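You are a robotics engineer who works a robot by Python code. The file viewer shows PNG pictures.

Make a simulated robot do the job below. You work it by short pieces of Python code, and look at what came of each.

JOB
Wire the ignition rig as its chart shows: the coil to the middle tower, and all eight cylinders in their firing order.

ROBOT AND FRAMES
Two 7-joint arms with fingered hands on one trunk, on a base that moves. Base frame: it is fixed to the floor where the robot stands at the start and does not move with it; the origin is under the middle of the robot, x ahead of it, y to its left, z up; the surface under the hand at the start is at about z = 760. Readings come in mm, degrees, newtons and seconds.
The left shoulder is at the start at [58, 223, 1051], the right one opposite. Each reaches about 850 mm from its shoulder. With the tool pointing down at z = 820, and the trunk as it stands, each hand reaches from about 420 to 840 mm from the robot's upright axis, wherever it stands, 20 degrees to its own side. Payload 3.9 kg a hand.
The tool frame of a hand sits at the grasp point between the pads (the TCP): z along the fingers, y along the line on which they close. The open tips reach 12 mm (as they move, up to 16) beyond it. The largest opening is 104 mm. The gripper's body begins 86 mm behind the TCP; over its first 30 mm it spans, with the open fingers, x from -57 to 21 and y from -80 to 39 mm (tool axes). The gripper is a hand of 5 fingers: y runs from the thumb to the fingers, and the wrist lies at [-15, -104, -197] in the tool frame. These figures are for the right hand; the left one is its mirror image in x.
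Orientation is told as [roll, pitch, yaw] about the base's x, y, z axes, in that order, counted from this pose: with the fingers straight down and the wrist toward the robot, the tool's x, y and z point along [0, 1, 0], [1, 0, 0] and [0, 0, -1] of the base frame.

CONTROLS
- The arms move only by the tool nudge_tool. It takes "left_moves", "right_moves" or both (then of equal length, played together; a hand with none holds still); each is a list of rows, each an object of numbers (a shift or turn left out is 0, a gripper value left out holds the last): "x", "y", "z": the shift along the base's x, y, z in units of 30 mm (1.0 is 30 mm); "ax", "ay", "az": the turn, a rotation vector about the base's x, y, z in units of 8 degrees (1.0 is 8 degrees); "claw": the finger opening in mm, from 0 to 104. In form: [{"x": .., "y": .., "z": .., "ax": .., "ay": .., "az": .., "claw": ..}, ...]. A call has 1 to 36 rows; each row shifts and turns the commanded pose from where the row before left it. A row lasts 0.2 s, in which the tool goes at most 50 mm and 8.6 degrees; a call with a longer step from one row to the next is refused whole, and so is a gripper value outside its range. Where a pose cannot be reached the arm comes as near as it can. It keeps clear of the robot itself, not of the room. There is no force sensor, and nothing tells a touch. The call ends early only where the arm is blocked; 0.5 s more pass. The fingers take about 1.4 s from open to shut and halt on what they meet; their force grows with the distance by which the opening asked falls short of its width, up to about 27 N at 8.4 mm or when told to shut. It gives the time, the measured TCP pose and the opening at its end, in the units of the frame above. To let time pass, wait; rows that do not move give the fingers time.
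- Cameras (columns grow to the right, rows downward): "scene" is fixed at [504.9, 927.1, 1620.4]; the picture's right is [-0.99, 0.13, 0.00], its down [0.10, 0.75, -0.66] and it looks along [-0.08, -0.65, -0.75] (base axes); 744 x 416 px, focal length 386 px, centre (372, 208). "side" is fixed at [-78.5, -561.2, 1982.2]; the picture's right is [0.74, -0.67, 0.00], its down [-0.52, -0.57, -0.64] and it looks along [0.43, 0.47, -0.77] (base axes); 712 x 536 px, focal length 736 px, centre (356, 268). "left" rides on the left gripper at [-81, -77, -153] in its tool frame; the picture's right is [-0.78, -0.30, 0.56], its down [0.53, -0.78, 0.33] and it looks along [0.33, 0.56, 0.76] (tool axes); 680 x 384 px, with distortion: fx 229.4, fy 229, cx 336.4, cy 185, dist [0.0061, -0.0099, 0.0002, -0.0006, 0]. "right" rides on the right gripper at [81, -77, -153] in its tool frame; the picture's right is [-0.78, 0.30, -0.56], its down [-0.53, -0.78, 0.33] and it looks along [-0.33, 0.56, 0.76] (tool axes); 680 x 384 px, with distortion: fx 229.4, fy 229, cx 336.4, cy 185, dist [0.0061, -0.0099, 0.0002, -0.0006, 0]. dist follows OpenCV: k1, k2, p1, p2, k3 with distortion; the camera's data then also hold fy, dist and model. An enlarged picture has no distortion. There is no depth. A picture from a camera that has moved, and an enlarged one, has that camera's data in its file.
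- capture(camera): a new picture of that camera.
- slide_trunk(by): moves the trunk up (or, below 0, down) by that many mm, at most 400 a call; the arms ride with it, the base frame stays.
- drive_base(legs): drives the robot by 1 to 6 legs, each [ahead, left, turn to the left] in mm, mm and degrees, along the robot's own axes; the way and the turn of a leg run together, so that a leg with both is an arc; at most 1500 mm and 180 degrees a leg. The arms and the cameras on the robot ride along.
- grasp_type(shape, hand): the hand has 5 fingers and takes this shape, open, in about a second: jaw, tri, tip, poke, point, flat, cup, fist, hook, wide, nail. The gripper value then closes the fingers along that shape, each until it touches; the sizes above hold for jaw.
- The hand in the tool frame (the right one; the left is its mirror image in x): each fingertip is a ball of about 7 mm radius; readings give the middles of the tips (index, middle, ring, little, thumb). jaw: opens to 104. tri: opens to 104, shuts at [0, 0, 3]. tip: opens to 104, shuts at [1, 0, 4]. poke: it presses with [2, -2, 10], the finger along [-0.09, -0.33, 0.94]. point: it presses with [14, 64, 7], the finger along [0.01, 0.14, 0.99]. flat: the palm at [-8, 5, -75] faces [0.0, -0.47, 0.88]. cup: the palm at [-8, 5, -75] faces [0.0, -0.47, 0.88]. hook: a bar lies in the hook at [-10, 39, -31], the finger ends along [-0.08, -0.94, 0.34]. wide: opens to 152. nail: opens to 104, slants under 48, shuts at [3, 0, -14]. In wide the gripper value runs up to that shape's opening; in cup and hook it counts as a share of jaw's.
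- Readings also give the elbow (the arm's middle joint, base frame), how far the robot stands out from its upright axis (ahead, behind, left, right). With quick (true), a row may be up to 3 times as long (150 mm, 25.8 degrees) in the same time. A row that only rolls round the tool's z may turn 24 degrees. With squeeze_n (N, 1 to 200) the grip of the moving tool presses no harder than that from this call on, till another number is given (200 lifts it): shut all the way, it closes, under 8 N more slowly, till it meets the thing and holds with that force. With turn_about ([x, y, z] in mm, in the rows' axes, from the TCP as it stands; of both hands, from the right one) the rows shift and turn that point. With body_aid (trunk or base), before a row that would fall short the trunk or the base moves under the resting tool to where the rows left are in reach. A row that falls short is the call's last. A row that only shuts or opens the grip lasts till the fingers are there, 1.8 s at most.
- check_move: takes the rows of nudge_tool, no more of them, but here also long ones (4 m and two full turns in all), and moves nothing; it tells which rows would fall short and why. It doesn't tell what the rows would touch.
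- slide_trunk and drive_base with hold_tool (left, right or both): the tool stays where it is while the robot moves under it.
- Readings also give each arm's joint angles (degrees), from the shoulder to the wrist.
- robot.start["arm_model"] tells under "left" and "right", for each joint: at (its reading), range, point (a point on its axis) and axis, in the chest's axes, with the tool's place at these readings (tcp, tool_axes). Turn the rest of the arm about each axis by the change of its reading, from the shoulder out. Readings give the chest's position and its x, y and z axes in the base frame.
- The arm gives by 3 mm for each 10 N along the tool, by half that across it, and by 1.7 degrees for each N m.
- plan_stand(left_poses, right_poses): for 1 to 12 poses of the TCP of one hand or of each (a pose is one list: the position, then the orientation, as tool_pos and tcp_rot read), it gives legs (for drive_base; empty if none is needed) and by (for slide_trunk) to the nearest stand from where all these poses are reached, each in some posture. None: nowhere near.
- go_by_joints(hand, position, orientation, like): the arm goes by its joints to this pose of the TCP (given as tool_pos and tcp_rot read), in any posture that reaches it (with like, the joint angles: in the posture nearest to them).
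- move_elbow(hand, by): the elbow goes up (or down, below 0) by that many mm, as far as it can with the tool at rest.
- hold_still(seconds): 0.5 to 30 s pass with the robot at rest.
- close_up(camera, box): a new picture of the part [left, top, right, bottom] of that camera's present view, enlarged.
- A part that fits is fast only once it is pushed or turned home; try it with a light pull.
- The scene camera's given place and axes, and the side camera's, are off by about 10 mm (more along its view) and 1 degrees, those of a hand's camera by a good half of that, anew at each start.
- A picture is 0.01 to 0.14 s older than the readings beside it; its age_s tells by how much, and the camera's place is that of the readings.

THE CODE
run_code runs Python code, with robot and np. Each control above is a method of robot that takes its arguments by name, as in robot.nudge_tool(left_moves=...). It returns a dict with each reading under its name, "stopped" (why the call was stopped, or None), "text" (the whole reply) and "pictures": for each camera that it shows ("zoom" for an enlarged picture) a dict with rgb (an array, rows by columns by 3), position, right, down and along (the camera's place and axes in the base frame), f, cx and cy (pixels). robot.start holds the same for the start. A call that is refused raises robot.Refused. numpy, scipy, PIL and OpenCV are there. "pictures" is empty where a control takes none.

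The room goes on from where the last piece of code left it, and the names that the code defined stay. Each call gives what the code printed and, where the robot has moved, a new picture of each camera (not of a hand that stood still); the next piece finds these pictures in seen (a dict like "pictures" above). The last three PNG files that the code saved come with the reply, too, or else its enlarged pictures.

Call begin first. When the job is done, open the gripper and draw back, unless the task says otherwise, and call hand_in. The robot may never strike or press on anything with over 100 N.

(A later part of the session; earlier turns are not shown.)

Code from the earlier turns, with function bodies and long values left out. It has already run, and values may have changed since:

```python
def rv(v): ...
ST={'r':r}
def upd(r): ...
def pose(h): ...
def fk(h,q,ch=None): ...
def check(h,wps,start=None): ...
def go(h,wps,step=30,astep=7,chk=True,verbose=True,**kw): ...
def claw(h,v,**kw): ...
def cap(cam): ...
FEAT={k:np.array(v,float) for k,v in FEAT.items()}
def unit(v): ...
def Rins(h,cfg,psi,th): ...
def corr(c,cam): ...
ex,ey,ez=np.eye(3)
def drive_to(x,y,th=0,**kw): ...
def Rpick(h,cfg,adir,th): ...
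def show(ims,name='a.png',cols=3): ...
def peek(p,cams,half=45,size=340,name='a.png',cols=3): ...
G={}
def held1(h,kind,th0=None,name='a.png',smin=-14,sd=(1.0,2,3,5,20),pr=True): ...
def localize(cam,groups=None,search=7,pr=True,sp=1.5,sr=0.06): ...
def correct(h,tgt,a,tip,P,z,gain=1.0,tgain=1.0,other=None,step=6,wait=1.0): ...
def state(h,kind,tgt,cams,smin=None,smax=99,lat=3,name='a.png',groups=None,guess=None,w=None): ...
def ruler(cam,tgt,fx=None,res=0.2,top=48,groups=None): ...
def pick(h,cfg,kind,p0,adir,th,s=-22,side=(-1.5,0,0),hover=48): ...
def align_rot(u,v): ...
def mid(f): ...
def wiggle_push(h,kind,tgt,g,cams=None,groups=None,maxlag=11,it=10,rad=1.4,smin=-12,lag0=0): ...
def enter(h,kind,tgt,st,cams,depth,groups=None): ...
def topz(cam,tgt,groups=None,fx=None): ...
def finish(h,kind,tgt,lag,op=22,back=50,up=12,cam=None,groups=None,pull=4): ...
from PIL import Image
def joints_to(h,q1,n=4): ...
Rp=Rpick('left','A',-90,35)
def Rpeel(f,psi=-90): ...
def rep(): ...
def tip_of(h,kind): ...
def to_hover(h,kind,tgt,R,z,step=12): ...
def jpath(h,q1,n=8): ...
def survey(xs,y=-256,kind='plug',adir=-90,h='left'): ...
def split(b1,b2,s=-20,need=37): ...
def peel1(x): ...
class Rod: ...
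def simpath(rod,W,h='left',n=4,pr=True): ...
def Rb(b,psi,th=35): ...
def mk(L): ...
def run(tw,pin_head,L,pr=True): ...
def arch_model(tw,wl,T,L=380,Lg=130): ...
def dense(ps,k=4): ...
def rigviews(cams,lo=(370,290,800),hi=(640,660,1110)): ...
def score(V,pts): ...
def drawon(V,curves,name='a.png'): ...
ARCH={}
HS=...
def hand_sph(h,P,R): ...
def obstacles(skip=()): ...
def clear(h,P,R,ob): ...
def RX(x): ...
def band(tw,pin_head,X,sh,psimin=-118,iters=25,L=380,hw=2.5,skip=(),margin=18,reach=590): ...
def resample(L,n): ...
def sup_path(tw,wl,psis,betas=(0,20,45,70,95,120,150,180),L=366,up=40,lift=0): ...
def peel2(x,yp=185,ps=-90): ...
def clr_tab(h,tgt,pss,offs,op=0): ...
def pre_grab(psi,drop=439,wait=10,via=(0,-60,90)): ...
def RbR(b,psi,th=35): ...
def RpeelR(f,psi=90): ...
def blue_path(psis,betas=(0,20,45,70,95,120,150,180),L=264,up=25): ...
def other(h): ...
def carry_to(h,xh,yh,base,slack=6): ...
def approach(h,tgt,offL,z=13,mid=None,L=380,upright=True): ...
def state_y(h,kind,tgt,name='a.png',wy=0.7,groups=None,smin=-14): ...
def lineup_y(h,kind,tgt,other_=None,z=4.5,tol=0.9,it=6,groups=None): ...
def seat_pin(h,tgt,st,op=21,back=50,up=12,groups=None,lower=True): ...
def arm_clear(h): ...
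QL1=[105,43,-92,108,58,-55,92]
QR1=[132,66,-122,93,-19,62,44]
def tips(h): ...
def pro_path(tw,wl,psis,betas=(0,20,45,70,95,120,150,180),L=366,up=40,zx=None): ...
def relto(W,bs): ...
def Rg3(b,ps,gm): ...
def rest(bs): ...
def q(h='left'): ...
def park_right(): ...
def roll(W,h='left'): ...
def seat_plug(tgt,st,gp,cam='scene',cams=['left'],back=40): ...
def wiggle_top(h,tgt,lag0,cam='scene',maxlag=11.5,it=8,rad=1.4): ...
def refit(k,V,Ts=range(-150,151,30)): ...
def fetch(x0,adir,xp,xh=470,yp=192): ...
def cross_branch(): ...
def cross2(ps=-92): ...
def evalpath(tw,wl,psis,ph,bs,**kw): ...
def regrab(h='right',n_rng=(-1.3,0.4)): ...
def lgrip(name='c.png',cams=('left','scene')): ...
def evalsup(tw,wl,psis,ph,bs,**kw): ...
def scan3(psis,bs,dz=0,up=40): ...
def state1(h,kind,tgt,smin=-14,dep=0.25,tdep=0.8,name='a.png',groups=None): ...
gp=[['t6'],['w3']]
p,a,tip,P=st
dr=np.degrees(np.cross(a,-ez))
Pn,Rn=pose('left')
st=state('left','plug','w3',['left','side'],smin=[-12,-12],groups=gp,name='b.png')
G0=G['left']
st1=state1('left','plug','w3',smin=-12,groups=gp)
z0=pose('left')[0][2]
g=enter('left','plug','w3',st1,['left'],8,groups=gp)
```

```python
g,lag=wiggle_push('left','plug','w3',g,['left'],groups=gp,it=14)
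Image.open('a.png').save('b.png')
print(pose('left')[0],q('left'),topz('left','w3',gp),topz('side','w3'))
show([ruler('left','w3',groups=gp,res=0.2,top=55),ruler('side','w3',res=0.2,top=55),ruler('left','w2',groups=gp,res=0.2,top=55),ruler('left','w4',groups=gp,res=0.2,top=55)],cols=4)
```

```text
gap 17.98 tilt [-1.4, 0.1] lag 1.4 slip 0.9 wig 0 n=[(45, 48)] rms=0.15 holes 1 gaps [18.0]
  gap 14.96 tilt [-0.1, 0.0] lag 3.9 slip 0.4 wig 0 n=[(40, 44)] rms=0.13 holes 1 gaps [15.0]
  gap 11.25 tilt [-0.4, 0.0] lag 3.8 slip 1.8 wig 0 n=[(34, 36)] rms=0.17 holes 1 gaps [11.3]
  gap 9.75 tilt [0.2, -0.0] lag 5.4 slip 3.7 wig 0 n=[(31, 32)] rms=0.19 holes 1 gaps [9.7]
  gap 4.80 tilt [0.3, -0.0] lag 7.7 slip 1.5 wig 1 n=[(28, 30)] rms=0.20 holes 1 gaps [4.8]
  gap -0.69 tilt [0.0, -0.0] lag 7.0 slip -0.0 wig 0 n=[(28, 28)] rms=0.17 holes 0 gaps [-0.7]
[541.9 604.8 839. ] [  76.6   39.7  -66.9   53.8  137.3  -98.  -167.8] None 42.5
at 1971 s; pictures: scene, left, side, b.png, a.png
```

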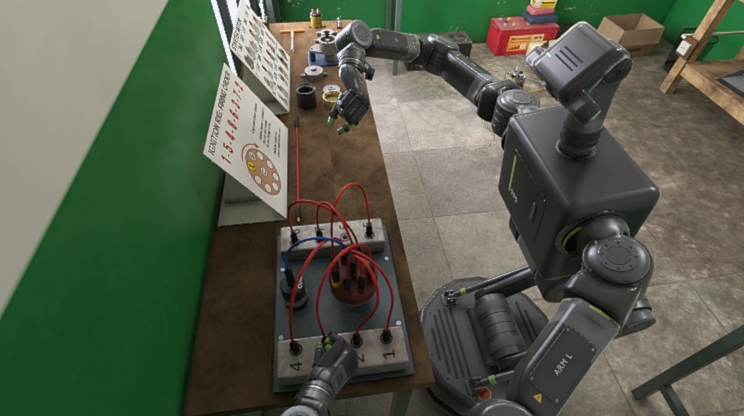

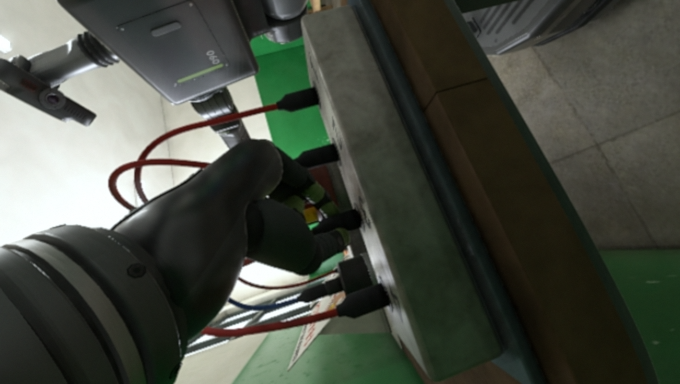

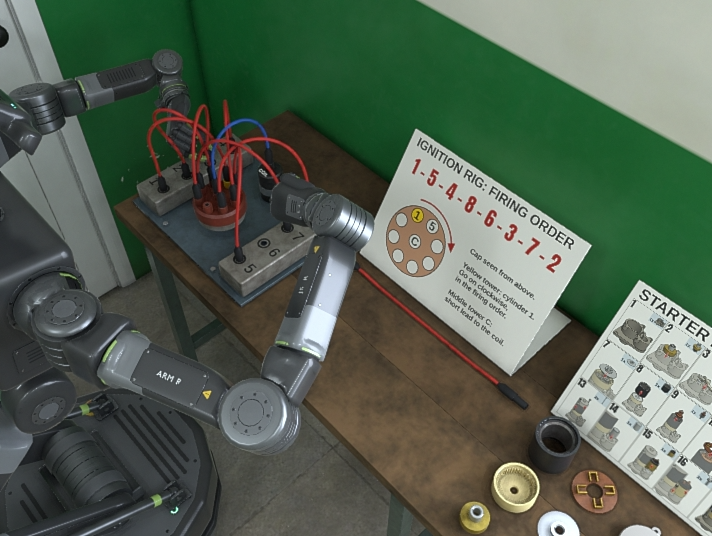

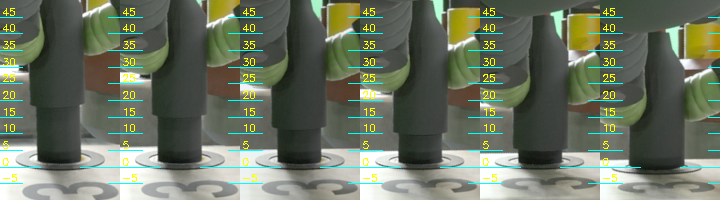

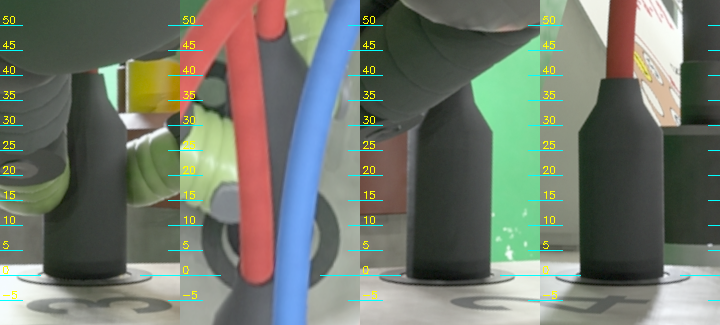

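```python
ims=finish('left','plug','w3',lag,op=24,cam='side',back=40)
Image.open('a.png').save('b.png')
show([ruler('left',k,groups=gp,res=0.2,top=55) for k in('w1','w2','w3','w4')],cols=4)
print([topz('left',k,gp) for k in('w1','w2','w3','w4')],[topz('side',k) for k in('w1','w2','w3','w4')]);rep()
```

```text
pressed top 42.1 [543.  604.6 837.2]
  pulled top 42.4 [543.9 603.8 840.3]
  free top 42.4
[41.9, None, None, 42.2] [41.2, 41.2, 42.4, 25.0]
t 1977.1 base [-14.4, 412.9, 0.3] chest [1.0, 413.1, 1069.0] [-186.0, 205.0]
  left [528.2, 642.6, 854.3] [59.7, -0.4, -160.0] op 25.5 q [77.6, 44.7, -66.9, 55.8, 138.9, -101.3, -167.4] elb [266.8, 855.3, 983.0]
  right [477.0, 171.0, 1055.1] [-54.6, -0.4, 125.3] op 18.9 q [96.1, 73.0, -65.4, 100.2, -39.7, 69.1, 63.7] elb [156.4, -118.9, 1068.4]
at 1977 s; pictures: scene, left, side, b.png, a.png
```

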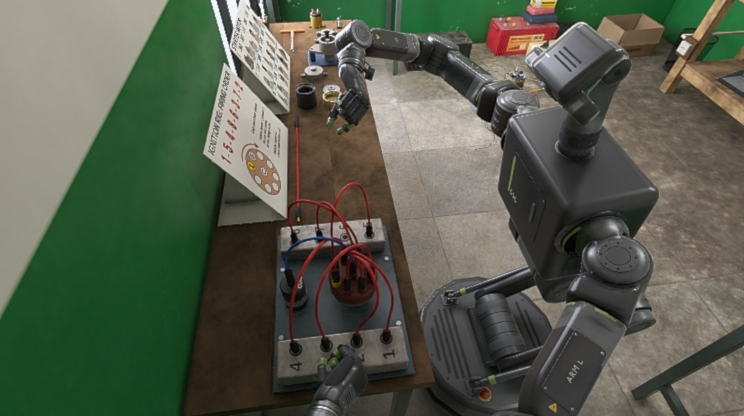

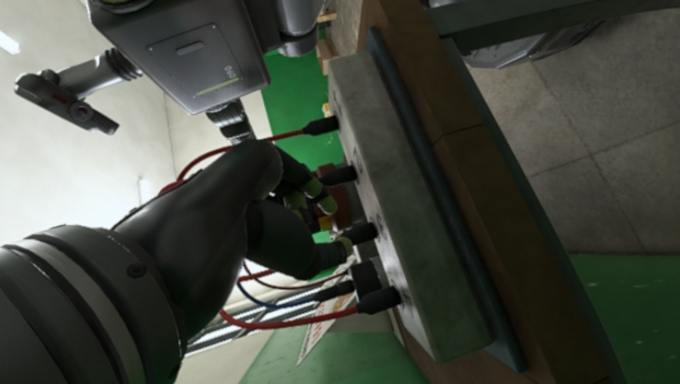

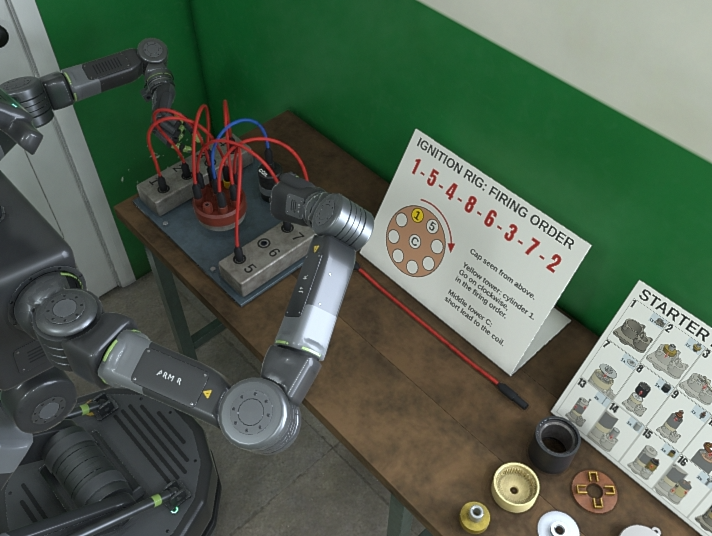

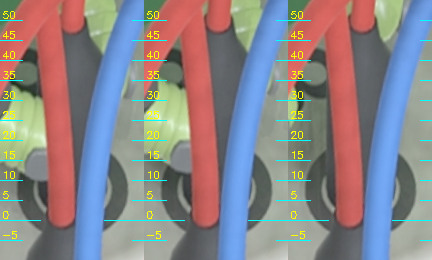

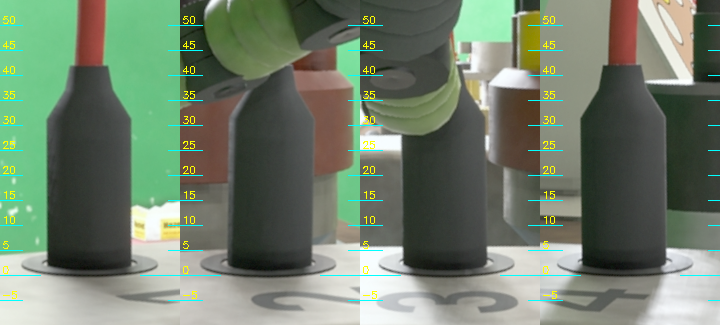

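```python
R=pose('left')[1]
print(check('left',[([512,680,880],Rins('left','A',-66,34)),([490,700,1000],Rins('left','A',-60,35)),([470,700,1130],Rins('left','A',-50,35))])[1][:200])
go('left',[([512,680,880],Rins('left','A',-66,34)),([490,700,1000],Rins('left','A',-60,35)),([470,700,1130],Rins('left','A',-50,35))],step=20)
r=upd(robot.slide_trunk(by=83));rep()
print(QL1,fk('left',QL1)[0])
V=rigviews(['scene','side'])
for k in('3','1','2'): refit(k,V)
drawon(V,[ARCH[k] for k in ARCH])
```

```text
every row is in reach
left fingertips at the last pose, as now bent (base frame): [[458.0, 685.0, 1127.0], [452.0, 729.0, 1165.0], [456.0, 728.0, 1182.0], [458.0, 729.0, 1195.0], [487.0, 711.0, 1128.0
left at [ 471.4  698.9 1131.5] [  55.     0.1 -140. ] err [ 1.4 -1.1  1.5] [ 0.1 -0.1  0. ] q [102.2, 62.0, -57.5, 76.8, 144.7, -97.8, -121.7] elb [202.3, 919.2, 1083.3]
t 1982.6 base [-14.5, 412.9, 0.3] chest [-26.0, 413.1, 1152.7] [-269.0, 122.0]
  left [470.7, 700.8, 1212.0] [54.9, -0.1, -140.2] op 25.5 q [79.8, 43.3, -16.6, 70.0, 119.6, -114.8, -110.9] elb [250.6, 858.2, 1112.3]
  right [477.7, 171.2, 1136.3] [-54.6, -0.5, 125.3] op 18.9 q [76.7, 65.2, -46.7, 94.4, -48.3, 75.2, 67.0] elb [162.5, -98.3, 1121.3]
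[105, 43, -92, 108, 58, -55, 92] [ 547.6  485.6 1078.7]
3 (np.float32(1.1975307), 150) 0.12551388916789988 [ 2. -4. -1.  2. -2.  7.]
1 (np.float32(7.8454647), -60) 7.441018654453751 [ 6.  4. -1. -4. -5.  0.]
2 (np.float32(6.208983), -150) 4.205852605924911 [-9.  1. -1. -3.  6.  6.]
at 1983 s; pictures: scene, right, left, side, a.png
```

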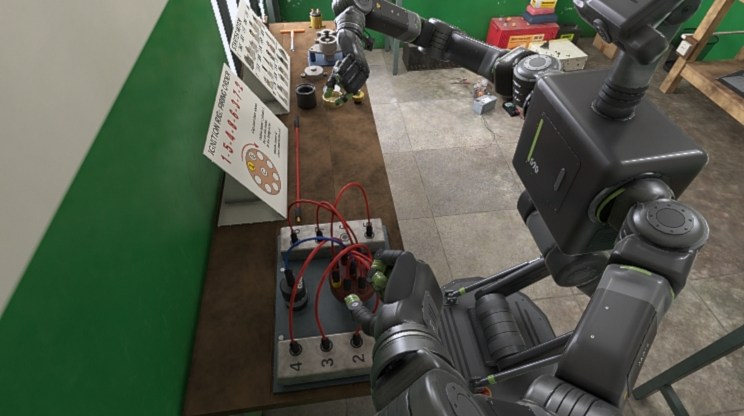

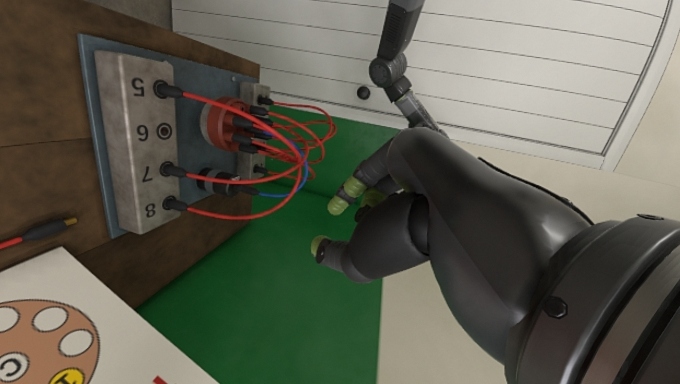

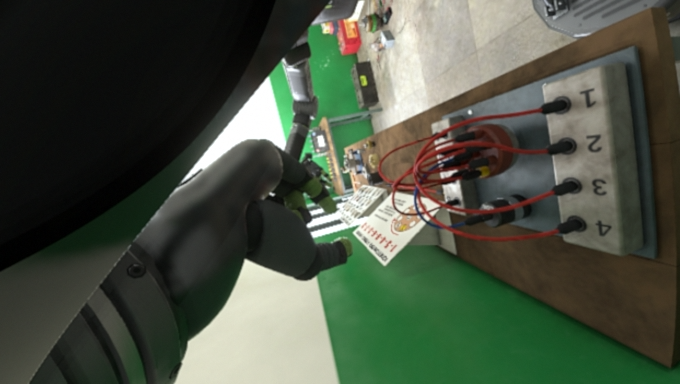

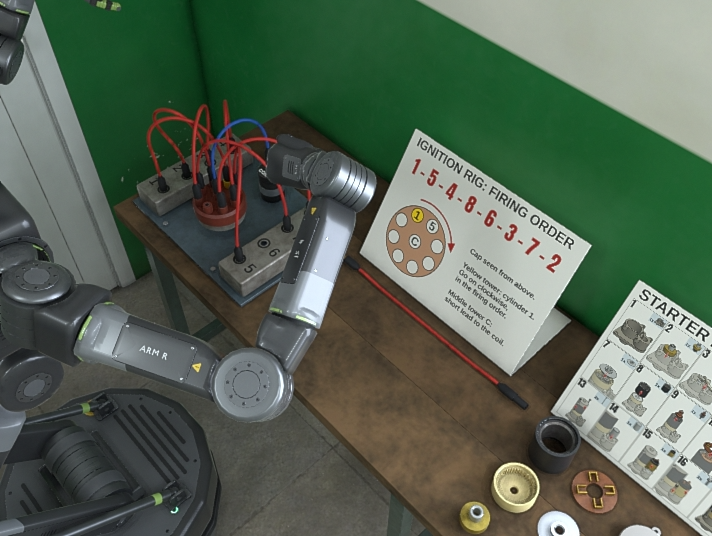

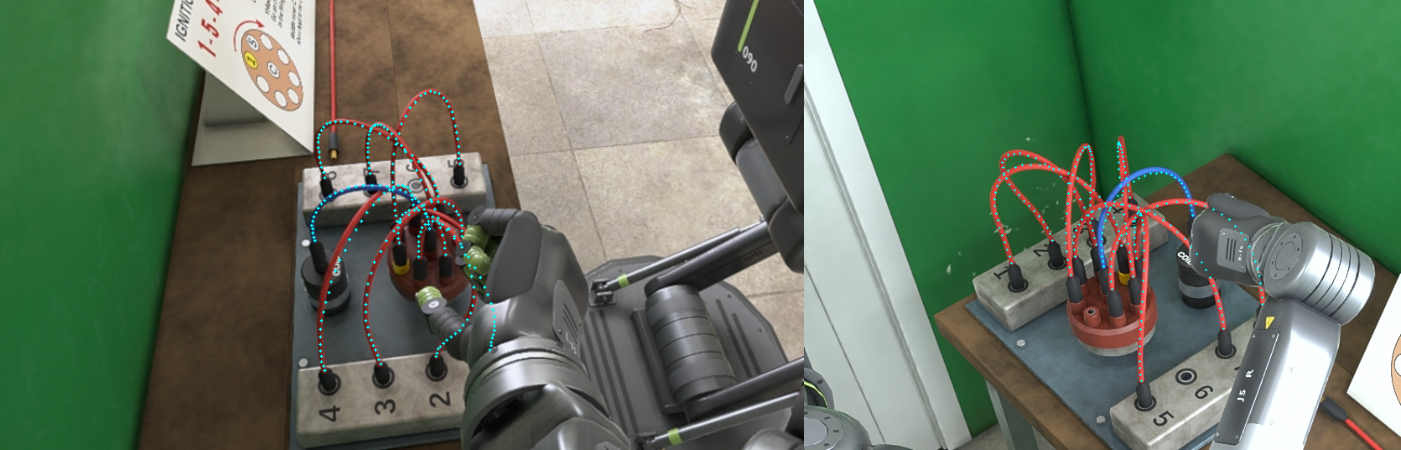

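```python
drive_to(-35,-202)
V=rigviews(['scene','side'])
for k in('1','2','3','4','5','7','8'): refit(k,V)
drawon(V,[ARCH[k] for k in ARCH])
q0=q('left')
for t in np.linspace(0,1,7):
    P,R,pts,_=fk('left',q0+(np.array(QL1)-q0)*t);print(round(t,2),P.round(),'wrist',pts[5].round(),'cam',(P+R@[-81,-77,-153]).round(),'elb',pts[3].round())
rep()
```

```text
base [-34.5, -189.8, 0.0] L [450.9, 98.4, 1212.8] R [454.8, -431.5, 1138.4] out [523.0, 385.0, 528.0, 586.0] t 1986.3
1 (np.float32(6.39002), -120) 5.490001962675947 [ 0.  1.  6. -3.  1. -6.]
2 (np.float32(9.977414), -150) 7.76367485463627 [-9.  1.  3. -3.  6.  2.]
3 (np.float32(12.7385435), 150) 12.228294449001288 [ 1. -7. -6. -0.  4. 12.]
4 (np.float32(1.0746984), 60) 0.7943012039784768 [ 2. -1. -1.  4.  3. -3.]
5 (np.float32(2.5960002), -150) 0.42837698915606404 [ 4. -3.  5.  6. -2. -1.]
7 (np.float32(3.1163354), 30) 2.249716565796265 [ 4. -6.  2.  3. -7.  5.]
8 (np.float32(7.3500175), -150) 6.4610345276324725 [-4. -1.  0.  3.  9.  1.]
0.0 [ 449.   99. 1213.] wrist [ 432.  284. 1339.] cam [ 399.  280. 1234.] elb [ 231.  257. 1113.]
0.17 [ 471.   68. 1186.] wrist [ 437.  214. 1352.] cam [ 367.  202. 1269.] elb [ 236.  254. 1128.]
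0.33 [ 487.   35. 1162.] wrist [ 436.  147. 1349.] cam [ 360.  103. 1285.] elb [ 239.  251. 1144.]
0.5 [ 504.   -1. 1140.] wrist [ 430.   87. 1332.] cam [ 376.    8. 1280.] elb [ 241.  248. 1158.]
0.67 [ 520.  -39. 1119.] wrist [ 419.   38. 1303.] cam [ 401.  -63. 1264.] elb [ 242.  246. 1173.]
0.83 [ 531.  -79. 1099.] wrist [ 404.    1. 1265.] cam [ 419. -106. 1249.] elb [ 241.  245. 1187.]
1.0 [ 527. -117. 1079.] wrist [ 384.  -21. 1221.] cam [ 421. -122. 1236.] elb [ 239.  245. 1201.]
t 1986.3 base [-34.5, -189.8, 0.0] chest [-46.7, -187.0, 1152.4] [-268.0, 124.0]
  left [450.9, 98.4, 1212.8] [55.1, 0.0, -140.3] op 25.5 q [79.9, 43.4, -16.6, 70.0, 119.6, -114.8, -110.9] elb [232.1, 254.6, 1114.7]
  right [454.8, -431.5, 1138.4] [-54.7, -0.5, 125.1] op 18.9 q [76.8, 65.3, -46.7, 94.5, -48.3, 75.2, 67.1] elb [138.8, -703.7, 1124.0]
at 1986 s; pictures: scene, right, left, side, a.png
```

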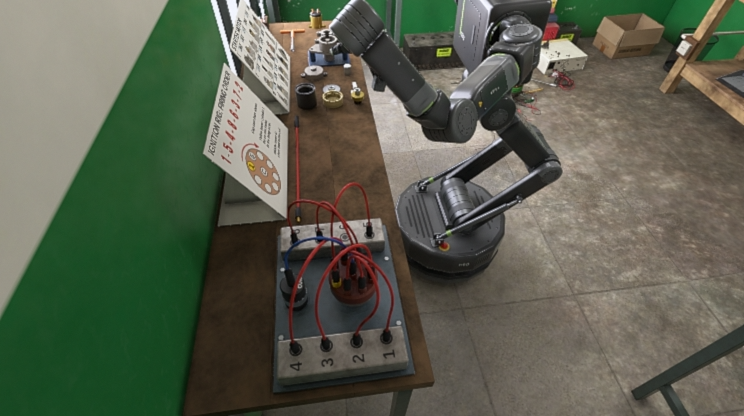

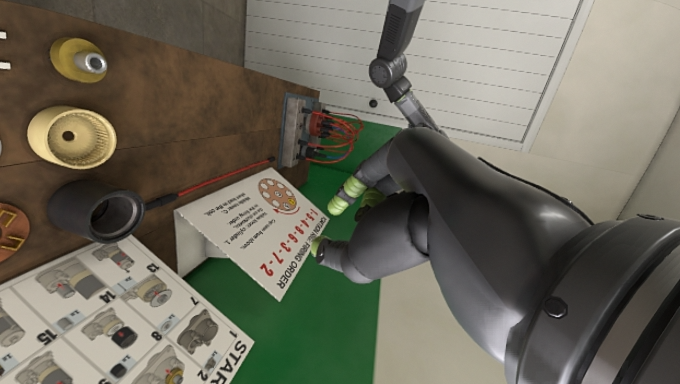

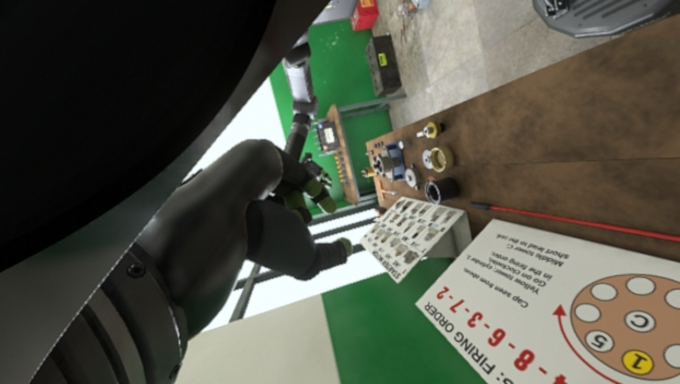

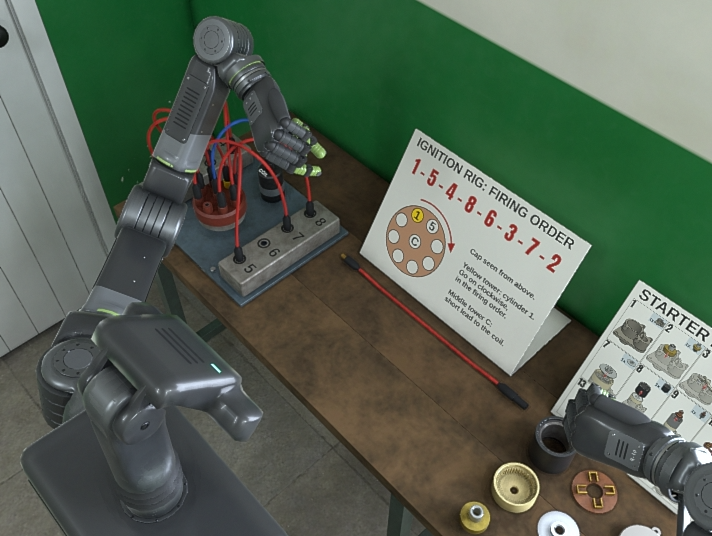

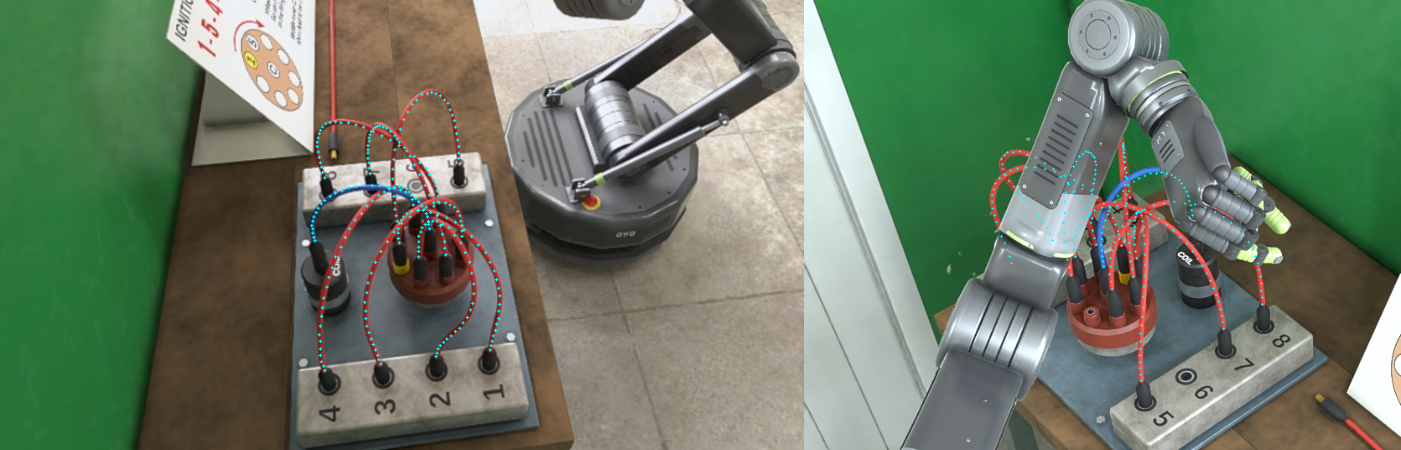

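```python
joints_to('left',QL1,6)
upd(robot.move_elbow(hand='right',by=110));print(QR1)
drive_to(-35,-202)
V=rigviews(['scene','side'])
for k in('1','2','3','4','5','7','8'): refit(k,V)
drawon(V,[ARCH[k] for k in ARCH])
rep();ob=obstacles()
print('t6 right');clr_tab('right','t6',[-10,0,10,20,30,40],[np.array([0,0,z]) for z in(52,35,22)]+[np.array([-30,0,58])])
print('w6 left');clr_tab('left','w6',[50,60,70,75,80,90,100],[np.array([0,0,z]) for z in(110,90,66,45,22)])
```

```text
0.17 [470.5, 67.6, 1186.0] [29.8, -6.4, -111.6] [91.2, 49.8, -44.8, 76.1, 119.0, -97.4, -80.5] [212.5, 274.3, 1156.2] 1987.8
0.33 [487.1, 31.1, 1161.6] [13.9, -3.8, -81.2] [90.6, 44.8, -45.9, 83.1, 101.5, -92.7, -43.1] [233.7, 257.1, 1152.8] 1989.1
0.5 [501.7, -4.5, 1139.6] [5.7, -2.7, -52.8] [95.3, 44.9, -59.7, 89.6, 91.7, -81.7, -9.0] [235.0, 252.6, 1174.1] 1990.5
0.67 [520.1, -43.2, 1124.3] [-1.6, -6.6, -28.1] [94.1, 42.3, -62.9, 95.5, 76.7, -77.3, 24.3] [243.4, 237.2, 1167.6] 1991.9
0.83 [530.4, -81.5, 1104.4] [-13.3, -10.6, -8.7] [100.9, 42.9, -78.5, 101.8, 68.4, -65.9, 57.8] [240.5, 240.5, 1189.3] 1993.2
1.0 [527.3, -120.3, 1078.9] [-29.8, -10.2, 6.6] [102.5, 42.9, -87.7, 108.5, 57.3, -58.0, 90.8] [244.2, 242.6, 1188.1] 1994.5
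[132, 66, -122, 93, -19, 62, 44]
base [-40.0, -199.9, -0.3] L [525.6, -133.4, 1078.9] R [454.6, -446.3, 1138.3] out [601.0, 386.0, 494.0, 592.0] t 1998.0
1 (np.float32(3.415003), -90) 2.536546847442076 [-1. -1.  6. -3.  2. -6.]
2 (np.float32(3.0558908), -150) 0.5178621473030695 [-10.  -1.   2.  -3.   8.   5.]
3 (np.float32(2.5129924), 150) 1.519697277012624 [ 3. -4. -1.  2. -2.  6.]
4 (np.float32(1.6609861), 60) 1.3814572384009884 [ 2.  0. -3.  3.  1. -3.]
5 (np.float32(5.62718), -150) 3.3164620994931506 [ 3. -3.  5.  6. -2.  3.]
7 (np.float32(3.4983094), 30) 2.857571247211116 [ 2.  1.  6.  3. -6. -3.]
8 (np.float32(3.5241957), -150) 2.833601785599872 [-2.  1.  4.  4.  6. -1.]
t 1998.0 base [-40.0, -199.9, -0.3] chest [-48.2, -203.0, 1150.6] [-265.0, 126.0]
  left [525.6, -133.4, 1078.9] [-29.9, -10.0, 6.5] op 25.5 q [102.4, 43.0, -87.7, 108.4, 57.5, -57.8, 90.7] elb [242.0, 230.9, 1188.2]
  right [454.6, -446.3, 1138.3] [-54.8, -0.6, 125.1] op 18.9 q [132.4, 68.1, -119.6, 94.5, -20.9, 62.2, 47.2] elb [104.8, -723.5, 1229.4]
t6 right
-10 [(1, 2), (-2, 2), (-5, 2), (18, 0)]
0 [(4, 0), (-1, 0), (-1, 0), (21, 0)]
10 [(4, 0), (-2, 0), (-1, 0), (23, 0)]
20 [(5, 0), (-1, 0), (0, 0), (26, 0)]
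30 [(5, 1), (-1, 1), (-1, 1), (28, 0)]
40 [(4, 1), (-2, 1), (-1, 1), (30, 1)]
w6 left
50 [(-7, 12), (-11, 12), (-14, 12), (-12, 12), (-11, 12)]
60 [(-8, 12), (-9, 12), (-7, 12), (-4, 12), (-4, 12)]
70 [(0, 12), (1, 12), (4, 12), (6, 12), (6, 12)]
75 [(4, 12), (6, 12), (9, 12), (12, 12), (8, 11)]
80 [(7, 11), (10, 11), (13, 11), (15, 11), (10, 11)]
90 [(11, 11), (15, 11), (18, 11), (20, 11), (16, 11)]
100 [(18, 11), (18, 2), (18, 2), (18, 2), (14, 2)]
at 1998 s; pictures: scene, right, left, side, a.png
```

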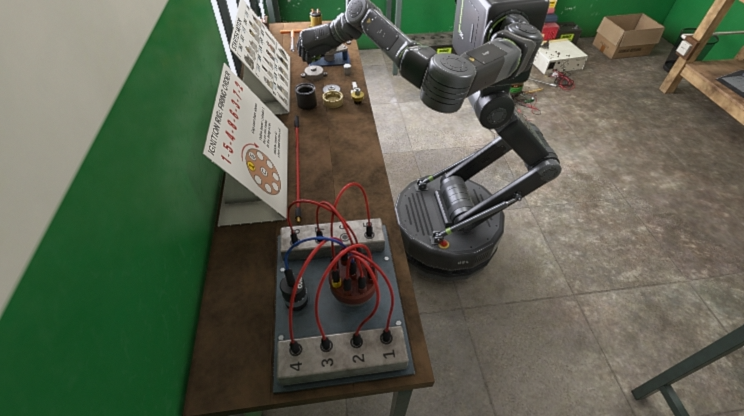

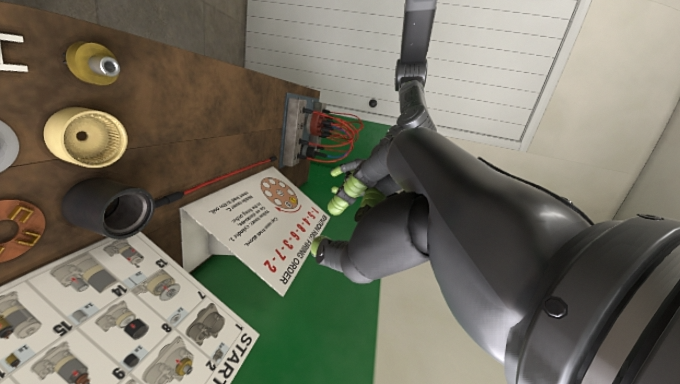

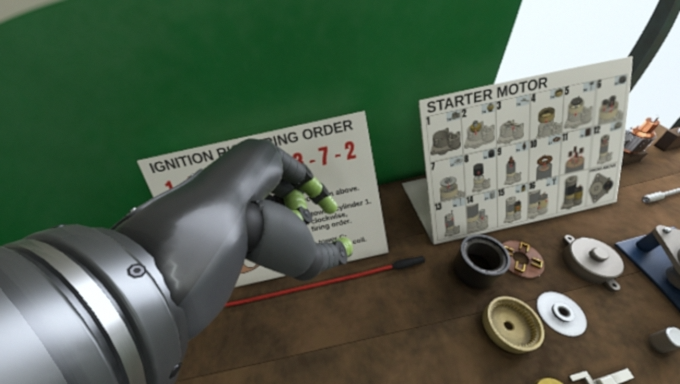

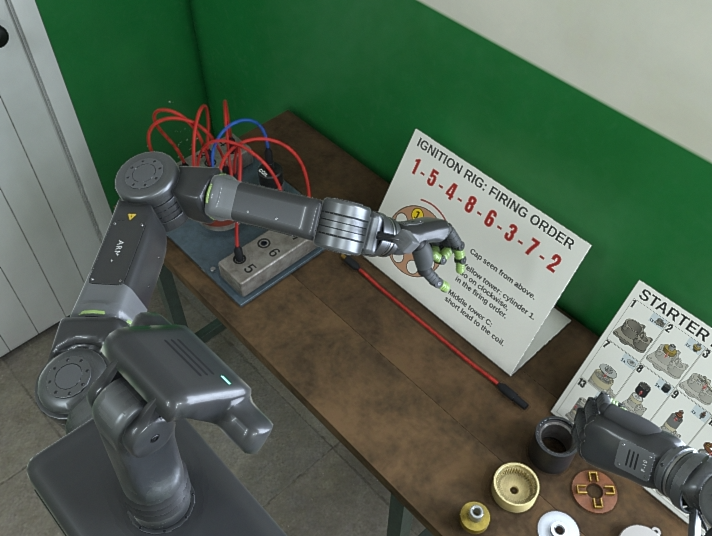

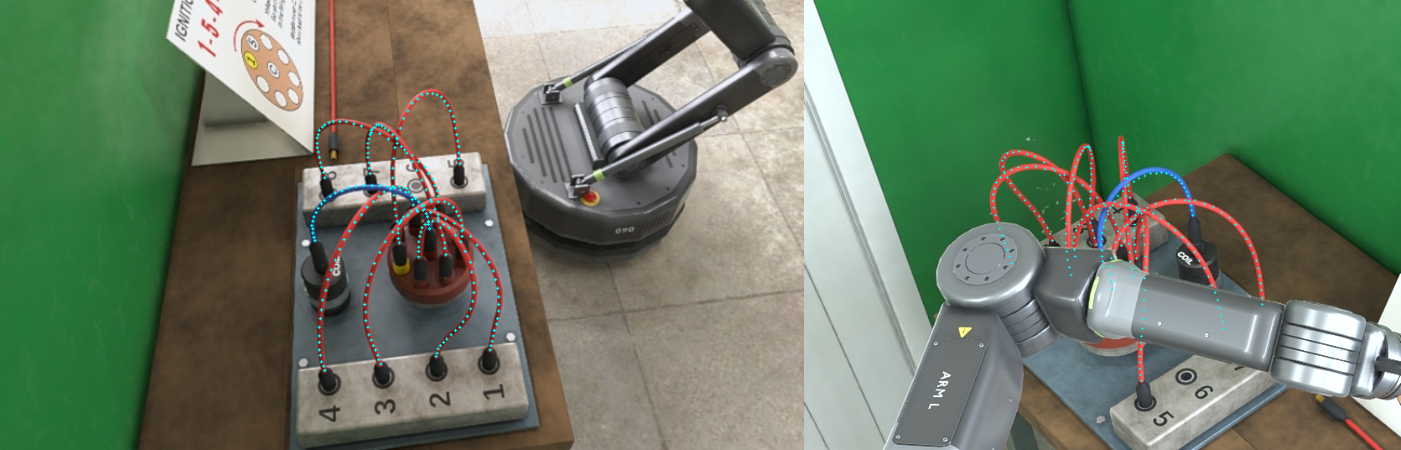

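```python
print(HS)
def ray_(c,u,v): return unit(c['along']+c['right']*(u-c['cx'])/c['f']+c['down']*(v-c['cy'])/c['f'])
cs,cd=corr(cap('scene'),'scene'),corr(cap('side'),'side')
def tri_(a,b):
    A=np.zeros((3,3));B_=np.zeros(3)
    for c,uv in((cs,a),(cd,b)):
        d=ray_(c,*uv);M=np.eye(3)-np.outer(d,d);A+=M;B_+=M@c['position']
    return np.linalg.solve(A,B_)
CH=np.array([tri_((203,153),(416,129)),tri_((222.5,63),(592,243)),tri_((288.5,128),(513,374)),tri_((285,220),(360,253))]);print(CH.round())
n_=np.linalg.svd(CH-CH.mean(0))[2][2];n_=-n_*np.sign(n_[0]);print(n_)
def chart_clear(P,R,h='left'):
    c,r=hand_sph(h,np.array(P,float),R);d=(c-CH.mean(0))@n_
    dy=np.maximum(CH[1:3,1].min()-c[:,1],0);D=np.where(dy>0,np.hypot(np.maximum(d,0),dy),d)-r;return round(D.min()),int(D.argmin())
for adir in(-90,-80,-100):
    Rq=Rpick('left','A',adir,35);print(adir,chart_clear([604,-238,772],Rq))
print([chart_clear(P,R) for P,R in [([599,-223,830],Rpeel(5)),([552,-190,900],Rpeel(35)),([542,-130,970],Rpeel(65)),([532,-50,1030],Rpeel(90,-90)),([550,50,1110],Rpeel(90,-92)),([590,150,1180],Rpeel(90,-92)),([595,192,1225],Rpeel(90,-92))]])
```

```text
[[   0.   17.    3.    8.]
 [   0.  -17.    3.    8.]
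 [  -3.   33.  -20.    9.]
 [  -5.   45.  -48.   10.]
 [  -5.   42.  -78.   13.]
 [  15.   40.  -78.   14.]
 [  33.   36.  -80.   14.]
 [  50.   32.  -84.   13.]
 [  12.   22.  -45.   11.]
 [  30.   18.  -50.   11.]
 [  45.   14.  -58.   11.]
 [  -3.  -35.  -22.   11.]
 [  -6.  -48.  -52.   15.]
 [  -8.  -52.  -88.   19.]
 [  15.   -5. -105.   30.]
 [  15.  -35. -125.   34.]
 [  15.  -65. -150.   38.]
 [  15. -104. -197.   45.]
 [ -81.  -77. -153.   24.]
 [ -45.  -85. -160.   14.]]
[[ 790.  194. 1026.]
 [ 794. -225. 1026.]
 [ 639. -229.  768.]
 [ 643.  197.  760.]]
[-0.9  0.   0.5]
-90 (6, 2)
-80 (8, 2)
-100 (1, 7)
[(39, 2), (95, 7), (116, 7), (142, 7), (166, 7), (167, 7), (185, 7)]
at 1998 s; pictures: none, as the robot has not moved
```

```python
go('left',[([580,-238,900],Rp),([600,-238,815],Rp)],step=20);claw('left',21.5);upd(robot.hold_still(seconds=0.5))
B=survey([605],y=-262);Image.open('a.png').save('b.png')
peek(np.array([625,-235,795.]),['left','scene','side'],half=60);rep()
```

```text
left at [ 598.8 -236.5  814.8] [-35.2   0.2   0.1] err [-1.2  1.5 -0.2] [-0.2  0.2  0.1] q [76.2, 17.6, -94.6, 66.2, 56.7, -27.9, 78.1] elb [293.3, 99.3, 1053.2]
[ 605.7 -261.2  768.5] [   0.3 -100.     0.2] n=[(88, 101)] rms=0.09 x=[-0.6  0.  -0.8 -0.2  0.1]
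t 2003.2 base [-40.0, -199.9, -0.3] chest [-47.7, -203.0, 1150.8] [-265.0, 126.0]
  left [599.0, -236.1, 814.8] [-35.1, 0.1, 0.2] op 20.2 q [76.2, 17.6, -94.6, 66.2, 56.6, -28.0, 78.1] elb [292.8, 104.6, 1054.2]
  right [453.4, -445.8, 1137.3] [-54.7, -0.6, 125.1] op 18.9 q [132.4, 68.1, -119.6, 94.7, -21.0, 62.1, 47.3] elb [104.8, -723.5, 1229.4]
at 2003 s; pictures: scene, left, side, b.png, a.png
```

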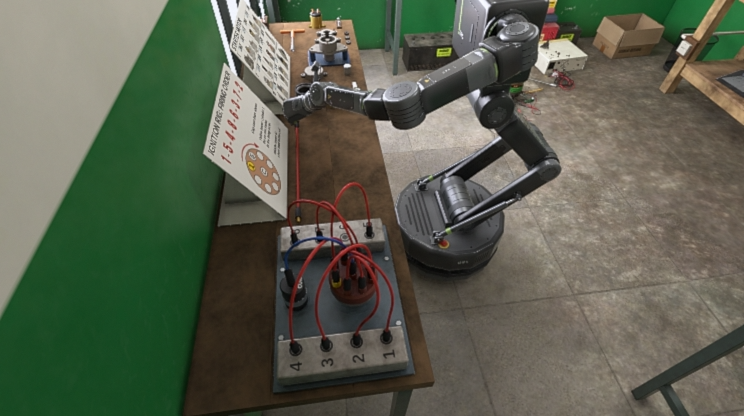

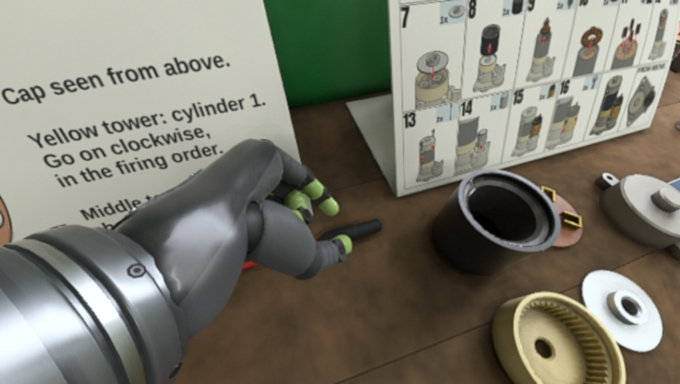

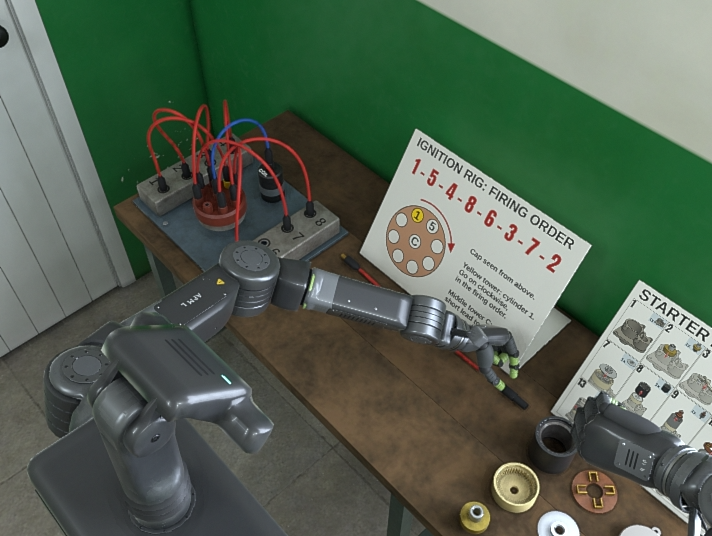

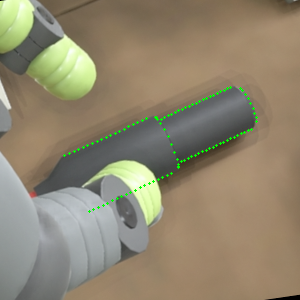

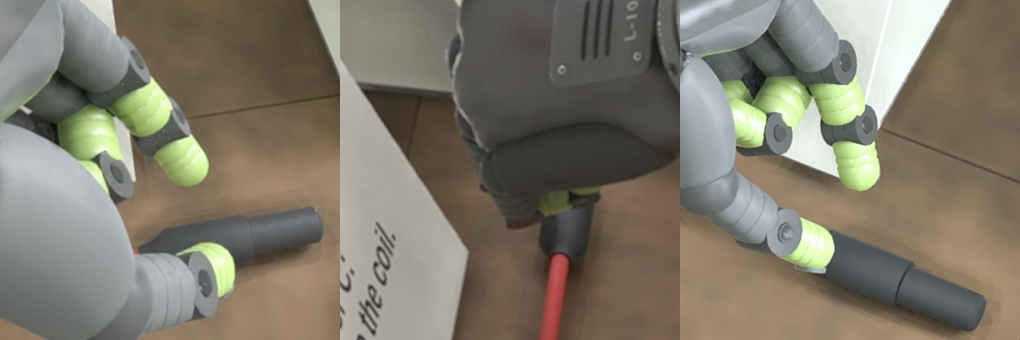

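```python
pick('left','A','plug',[605.7,-261],-90,35,side=(-1.5,0,0));Gl=G['left'];print('tips',tips('left'))
assert 22<tips('left')<30
go('left',[([595,-226,830],Rpeel(5)),([570,-194,900],Rpeel(35)),([555,-134,970],Rpeel(65)),([545,-54,1030],Rpeel(90,-90))],step=15,astep=5)
Image.open('a.png').save('b.png')
peek(np.array([590,150,790.]),['scene','side'],half=120)
```

```text
boot [ 607.3 -263.1  768.5] [   0.3 -100.     0.2] n=[(84, 101)] rms=0.11 x=[-1.5  0.   2.1 -0.2  0.1]
 z err 1.9
 z err -0.2
closed 13.1
  t 2012.6 op 12.6 n=[(78, 81)] rms=0.12 left in tool: shoulder [-15.8  -1.1  17.4] th 32.9 ay -5.0 grip s -20.8 axis pt [1.6 0.8 6.1]
tips 27.158424107447768
left at [ 545.3  -55.8 1031.9] [-125.1    0.2    0.3] err [ 0.3 -1.8  1.9] [-0.1  0.2  0.3] q [28.1, 18.9, -11.2, 78.2, 142.2, -41.8, 6.3] elb [140.2, 128.5, 872.7]
at 2018 s; pictures: scene, left, side, b.png, a.png
```

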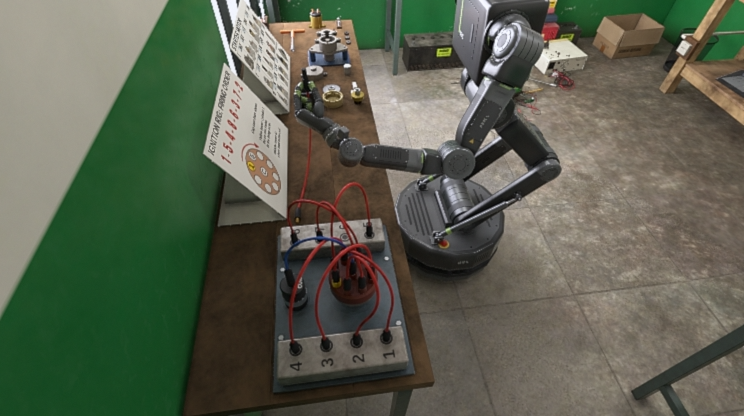

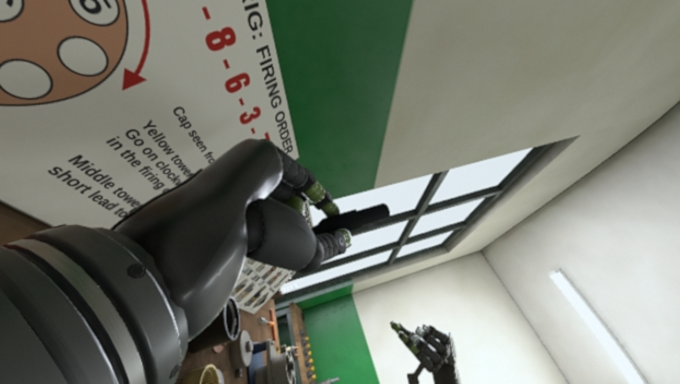

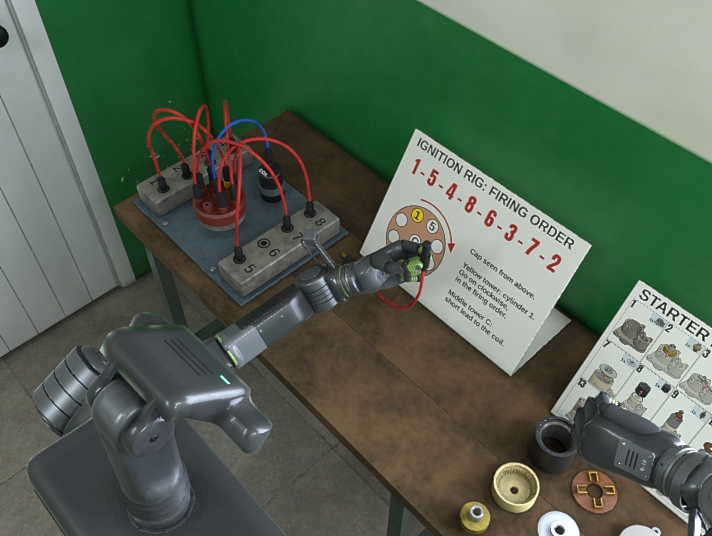

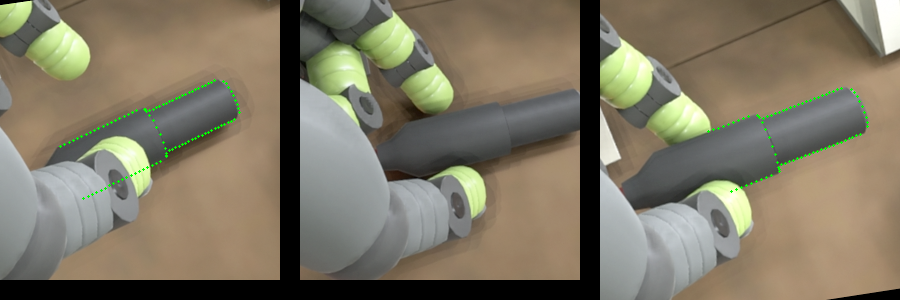

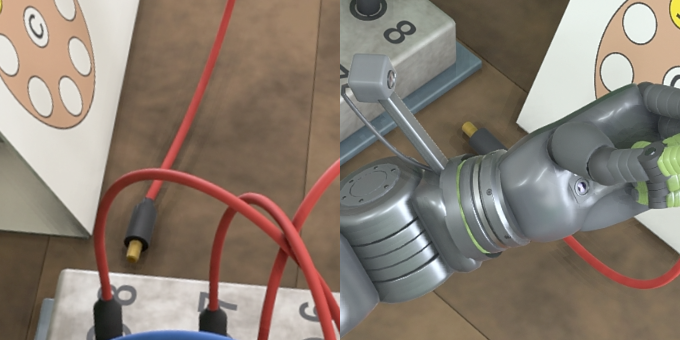

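```python
drive_to(-35,-40,hold_tool='left');print(q(),ST['r']['left_elbow'],arm_clear('left'))
R9=Rpeel(90,-90)
W=[([548,-10,1085],R9),([550,40,1140],R9),([552,80,1190],R9)]
print(check('left',W+[([552,105,1230],R9),([552,110,1265],R9),([470,100,1345],R9)])[1][:200])
roll(W)
peek(np.array([580,150,830.]),['scene','side'],half=120)
```

```text
base [-34.1, -42.6, 0.1] L [545.8, -55.8, 1031.5] R [457.5, -288.2, 1137.0] out [621.0, 386.0, 294.0, 593.0] t 2021.4
[ 29.3   2.9 -19.6  78.7 135.  -30.2  -1.2] [155.1, 192.8, 863.7] 149
every row is in reach
left fingertips at the last pose, as now bent (base frame): [[482.0, 98.0, 1348.0], [467.0, 143.0, 1303.0], [465.0, 140.0, 1286.0], [464.0, 137.0, 1273.0], [455.0, 99.0, 1348.0]]
   [546.5, -11.4, 1084.1] [ 32.5  11.6 -21.3  86.4 134.3 -25.1  10.4] [164.2, 242.3, 879.0] arm clear 103
   [550.9, 43.1, 1140.6] [ 37.8  22.4 -23.3  90.9 138.  -21.3  19.3] [180.7, 300.1, 907.7] arm clear 55
   [550.1, 78.8, 1189.9] [ 43.2  30.1 -24.5  93.2 138.8 -19.5  28.3] [193.3, 340.4, 940.4] arm clear 40
at 2027 s; pictures: scene, right, left, side, a.png
```

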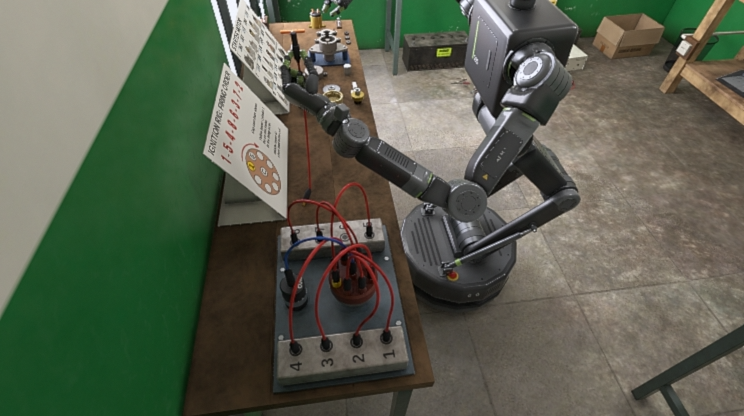

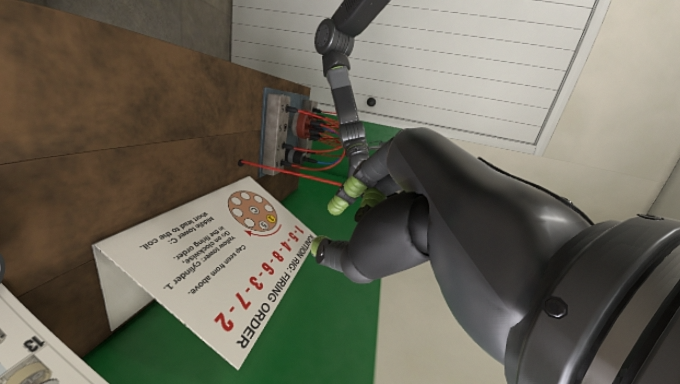

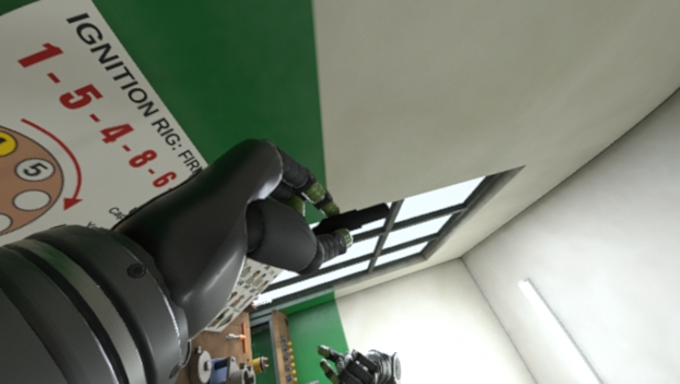

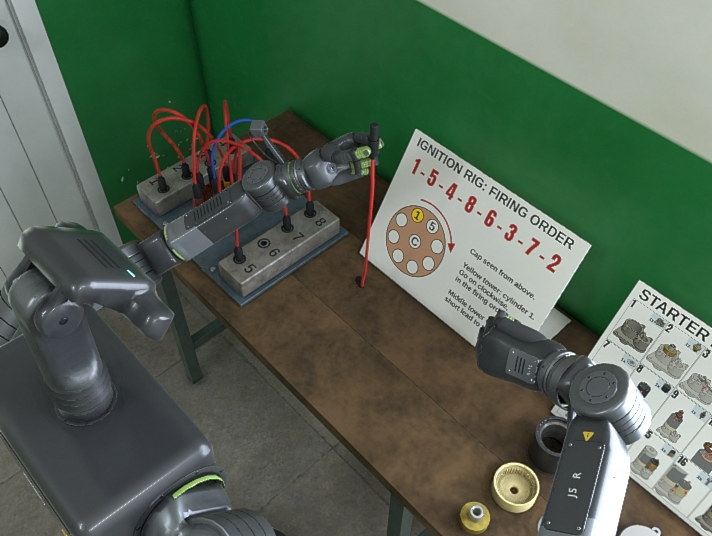

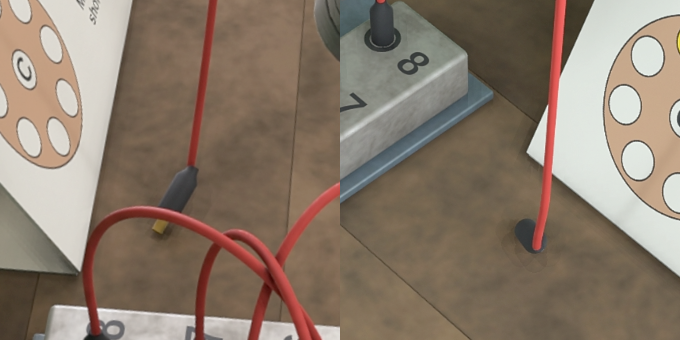

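```python
W=[([568,105,1218],Rb(0,-80)),([572,115,1250],Rb(0,-72)),([540,112,1290],Rb(0,-58)),([470,100,1346],Rb(0,-35))]
print(check('left',W)[1][:100])
for w in W:
    go('left',[w],step=7,astep=2.5,verbose=False);print(pose('left')[0],q(),ST['r']['left_elbow'],arm_clear('left'))
    assert q()[5]<-10
upd(robot.move_elbow(hand='left',by=40));rep();print(tips('left'))
held1('left','plug',sd=(2,3,3,4,8));G['left']=Gl
```

```text
every row is in reach
left fingertips at the last pose, as now bent (base frame): [[481.0, 108.0, 13
[ 569.3  104.2 1217.6] [ 47.   35.2 -28.5  96.2 135.8  -6.1  32.1] [195.6, 361.7, 964.3] 53
Traceback (most recent call last):
  File "code247", line 5, in <module>
    assert q()[5]<-10
           ^^^^^^^^^^
AssertionError
at 2029 s; pictures: scene, left, side
```

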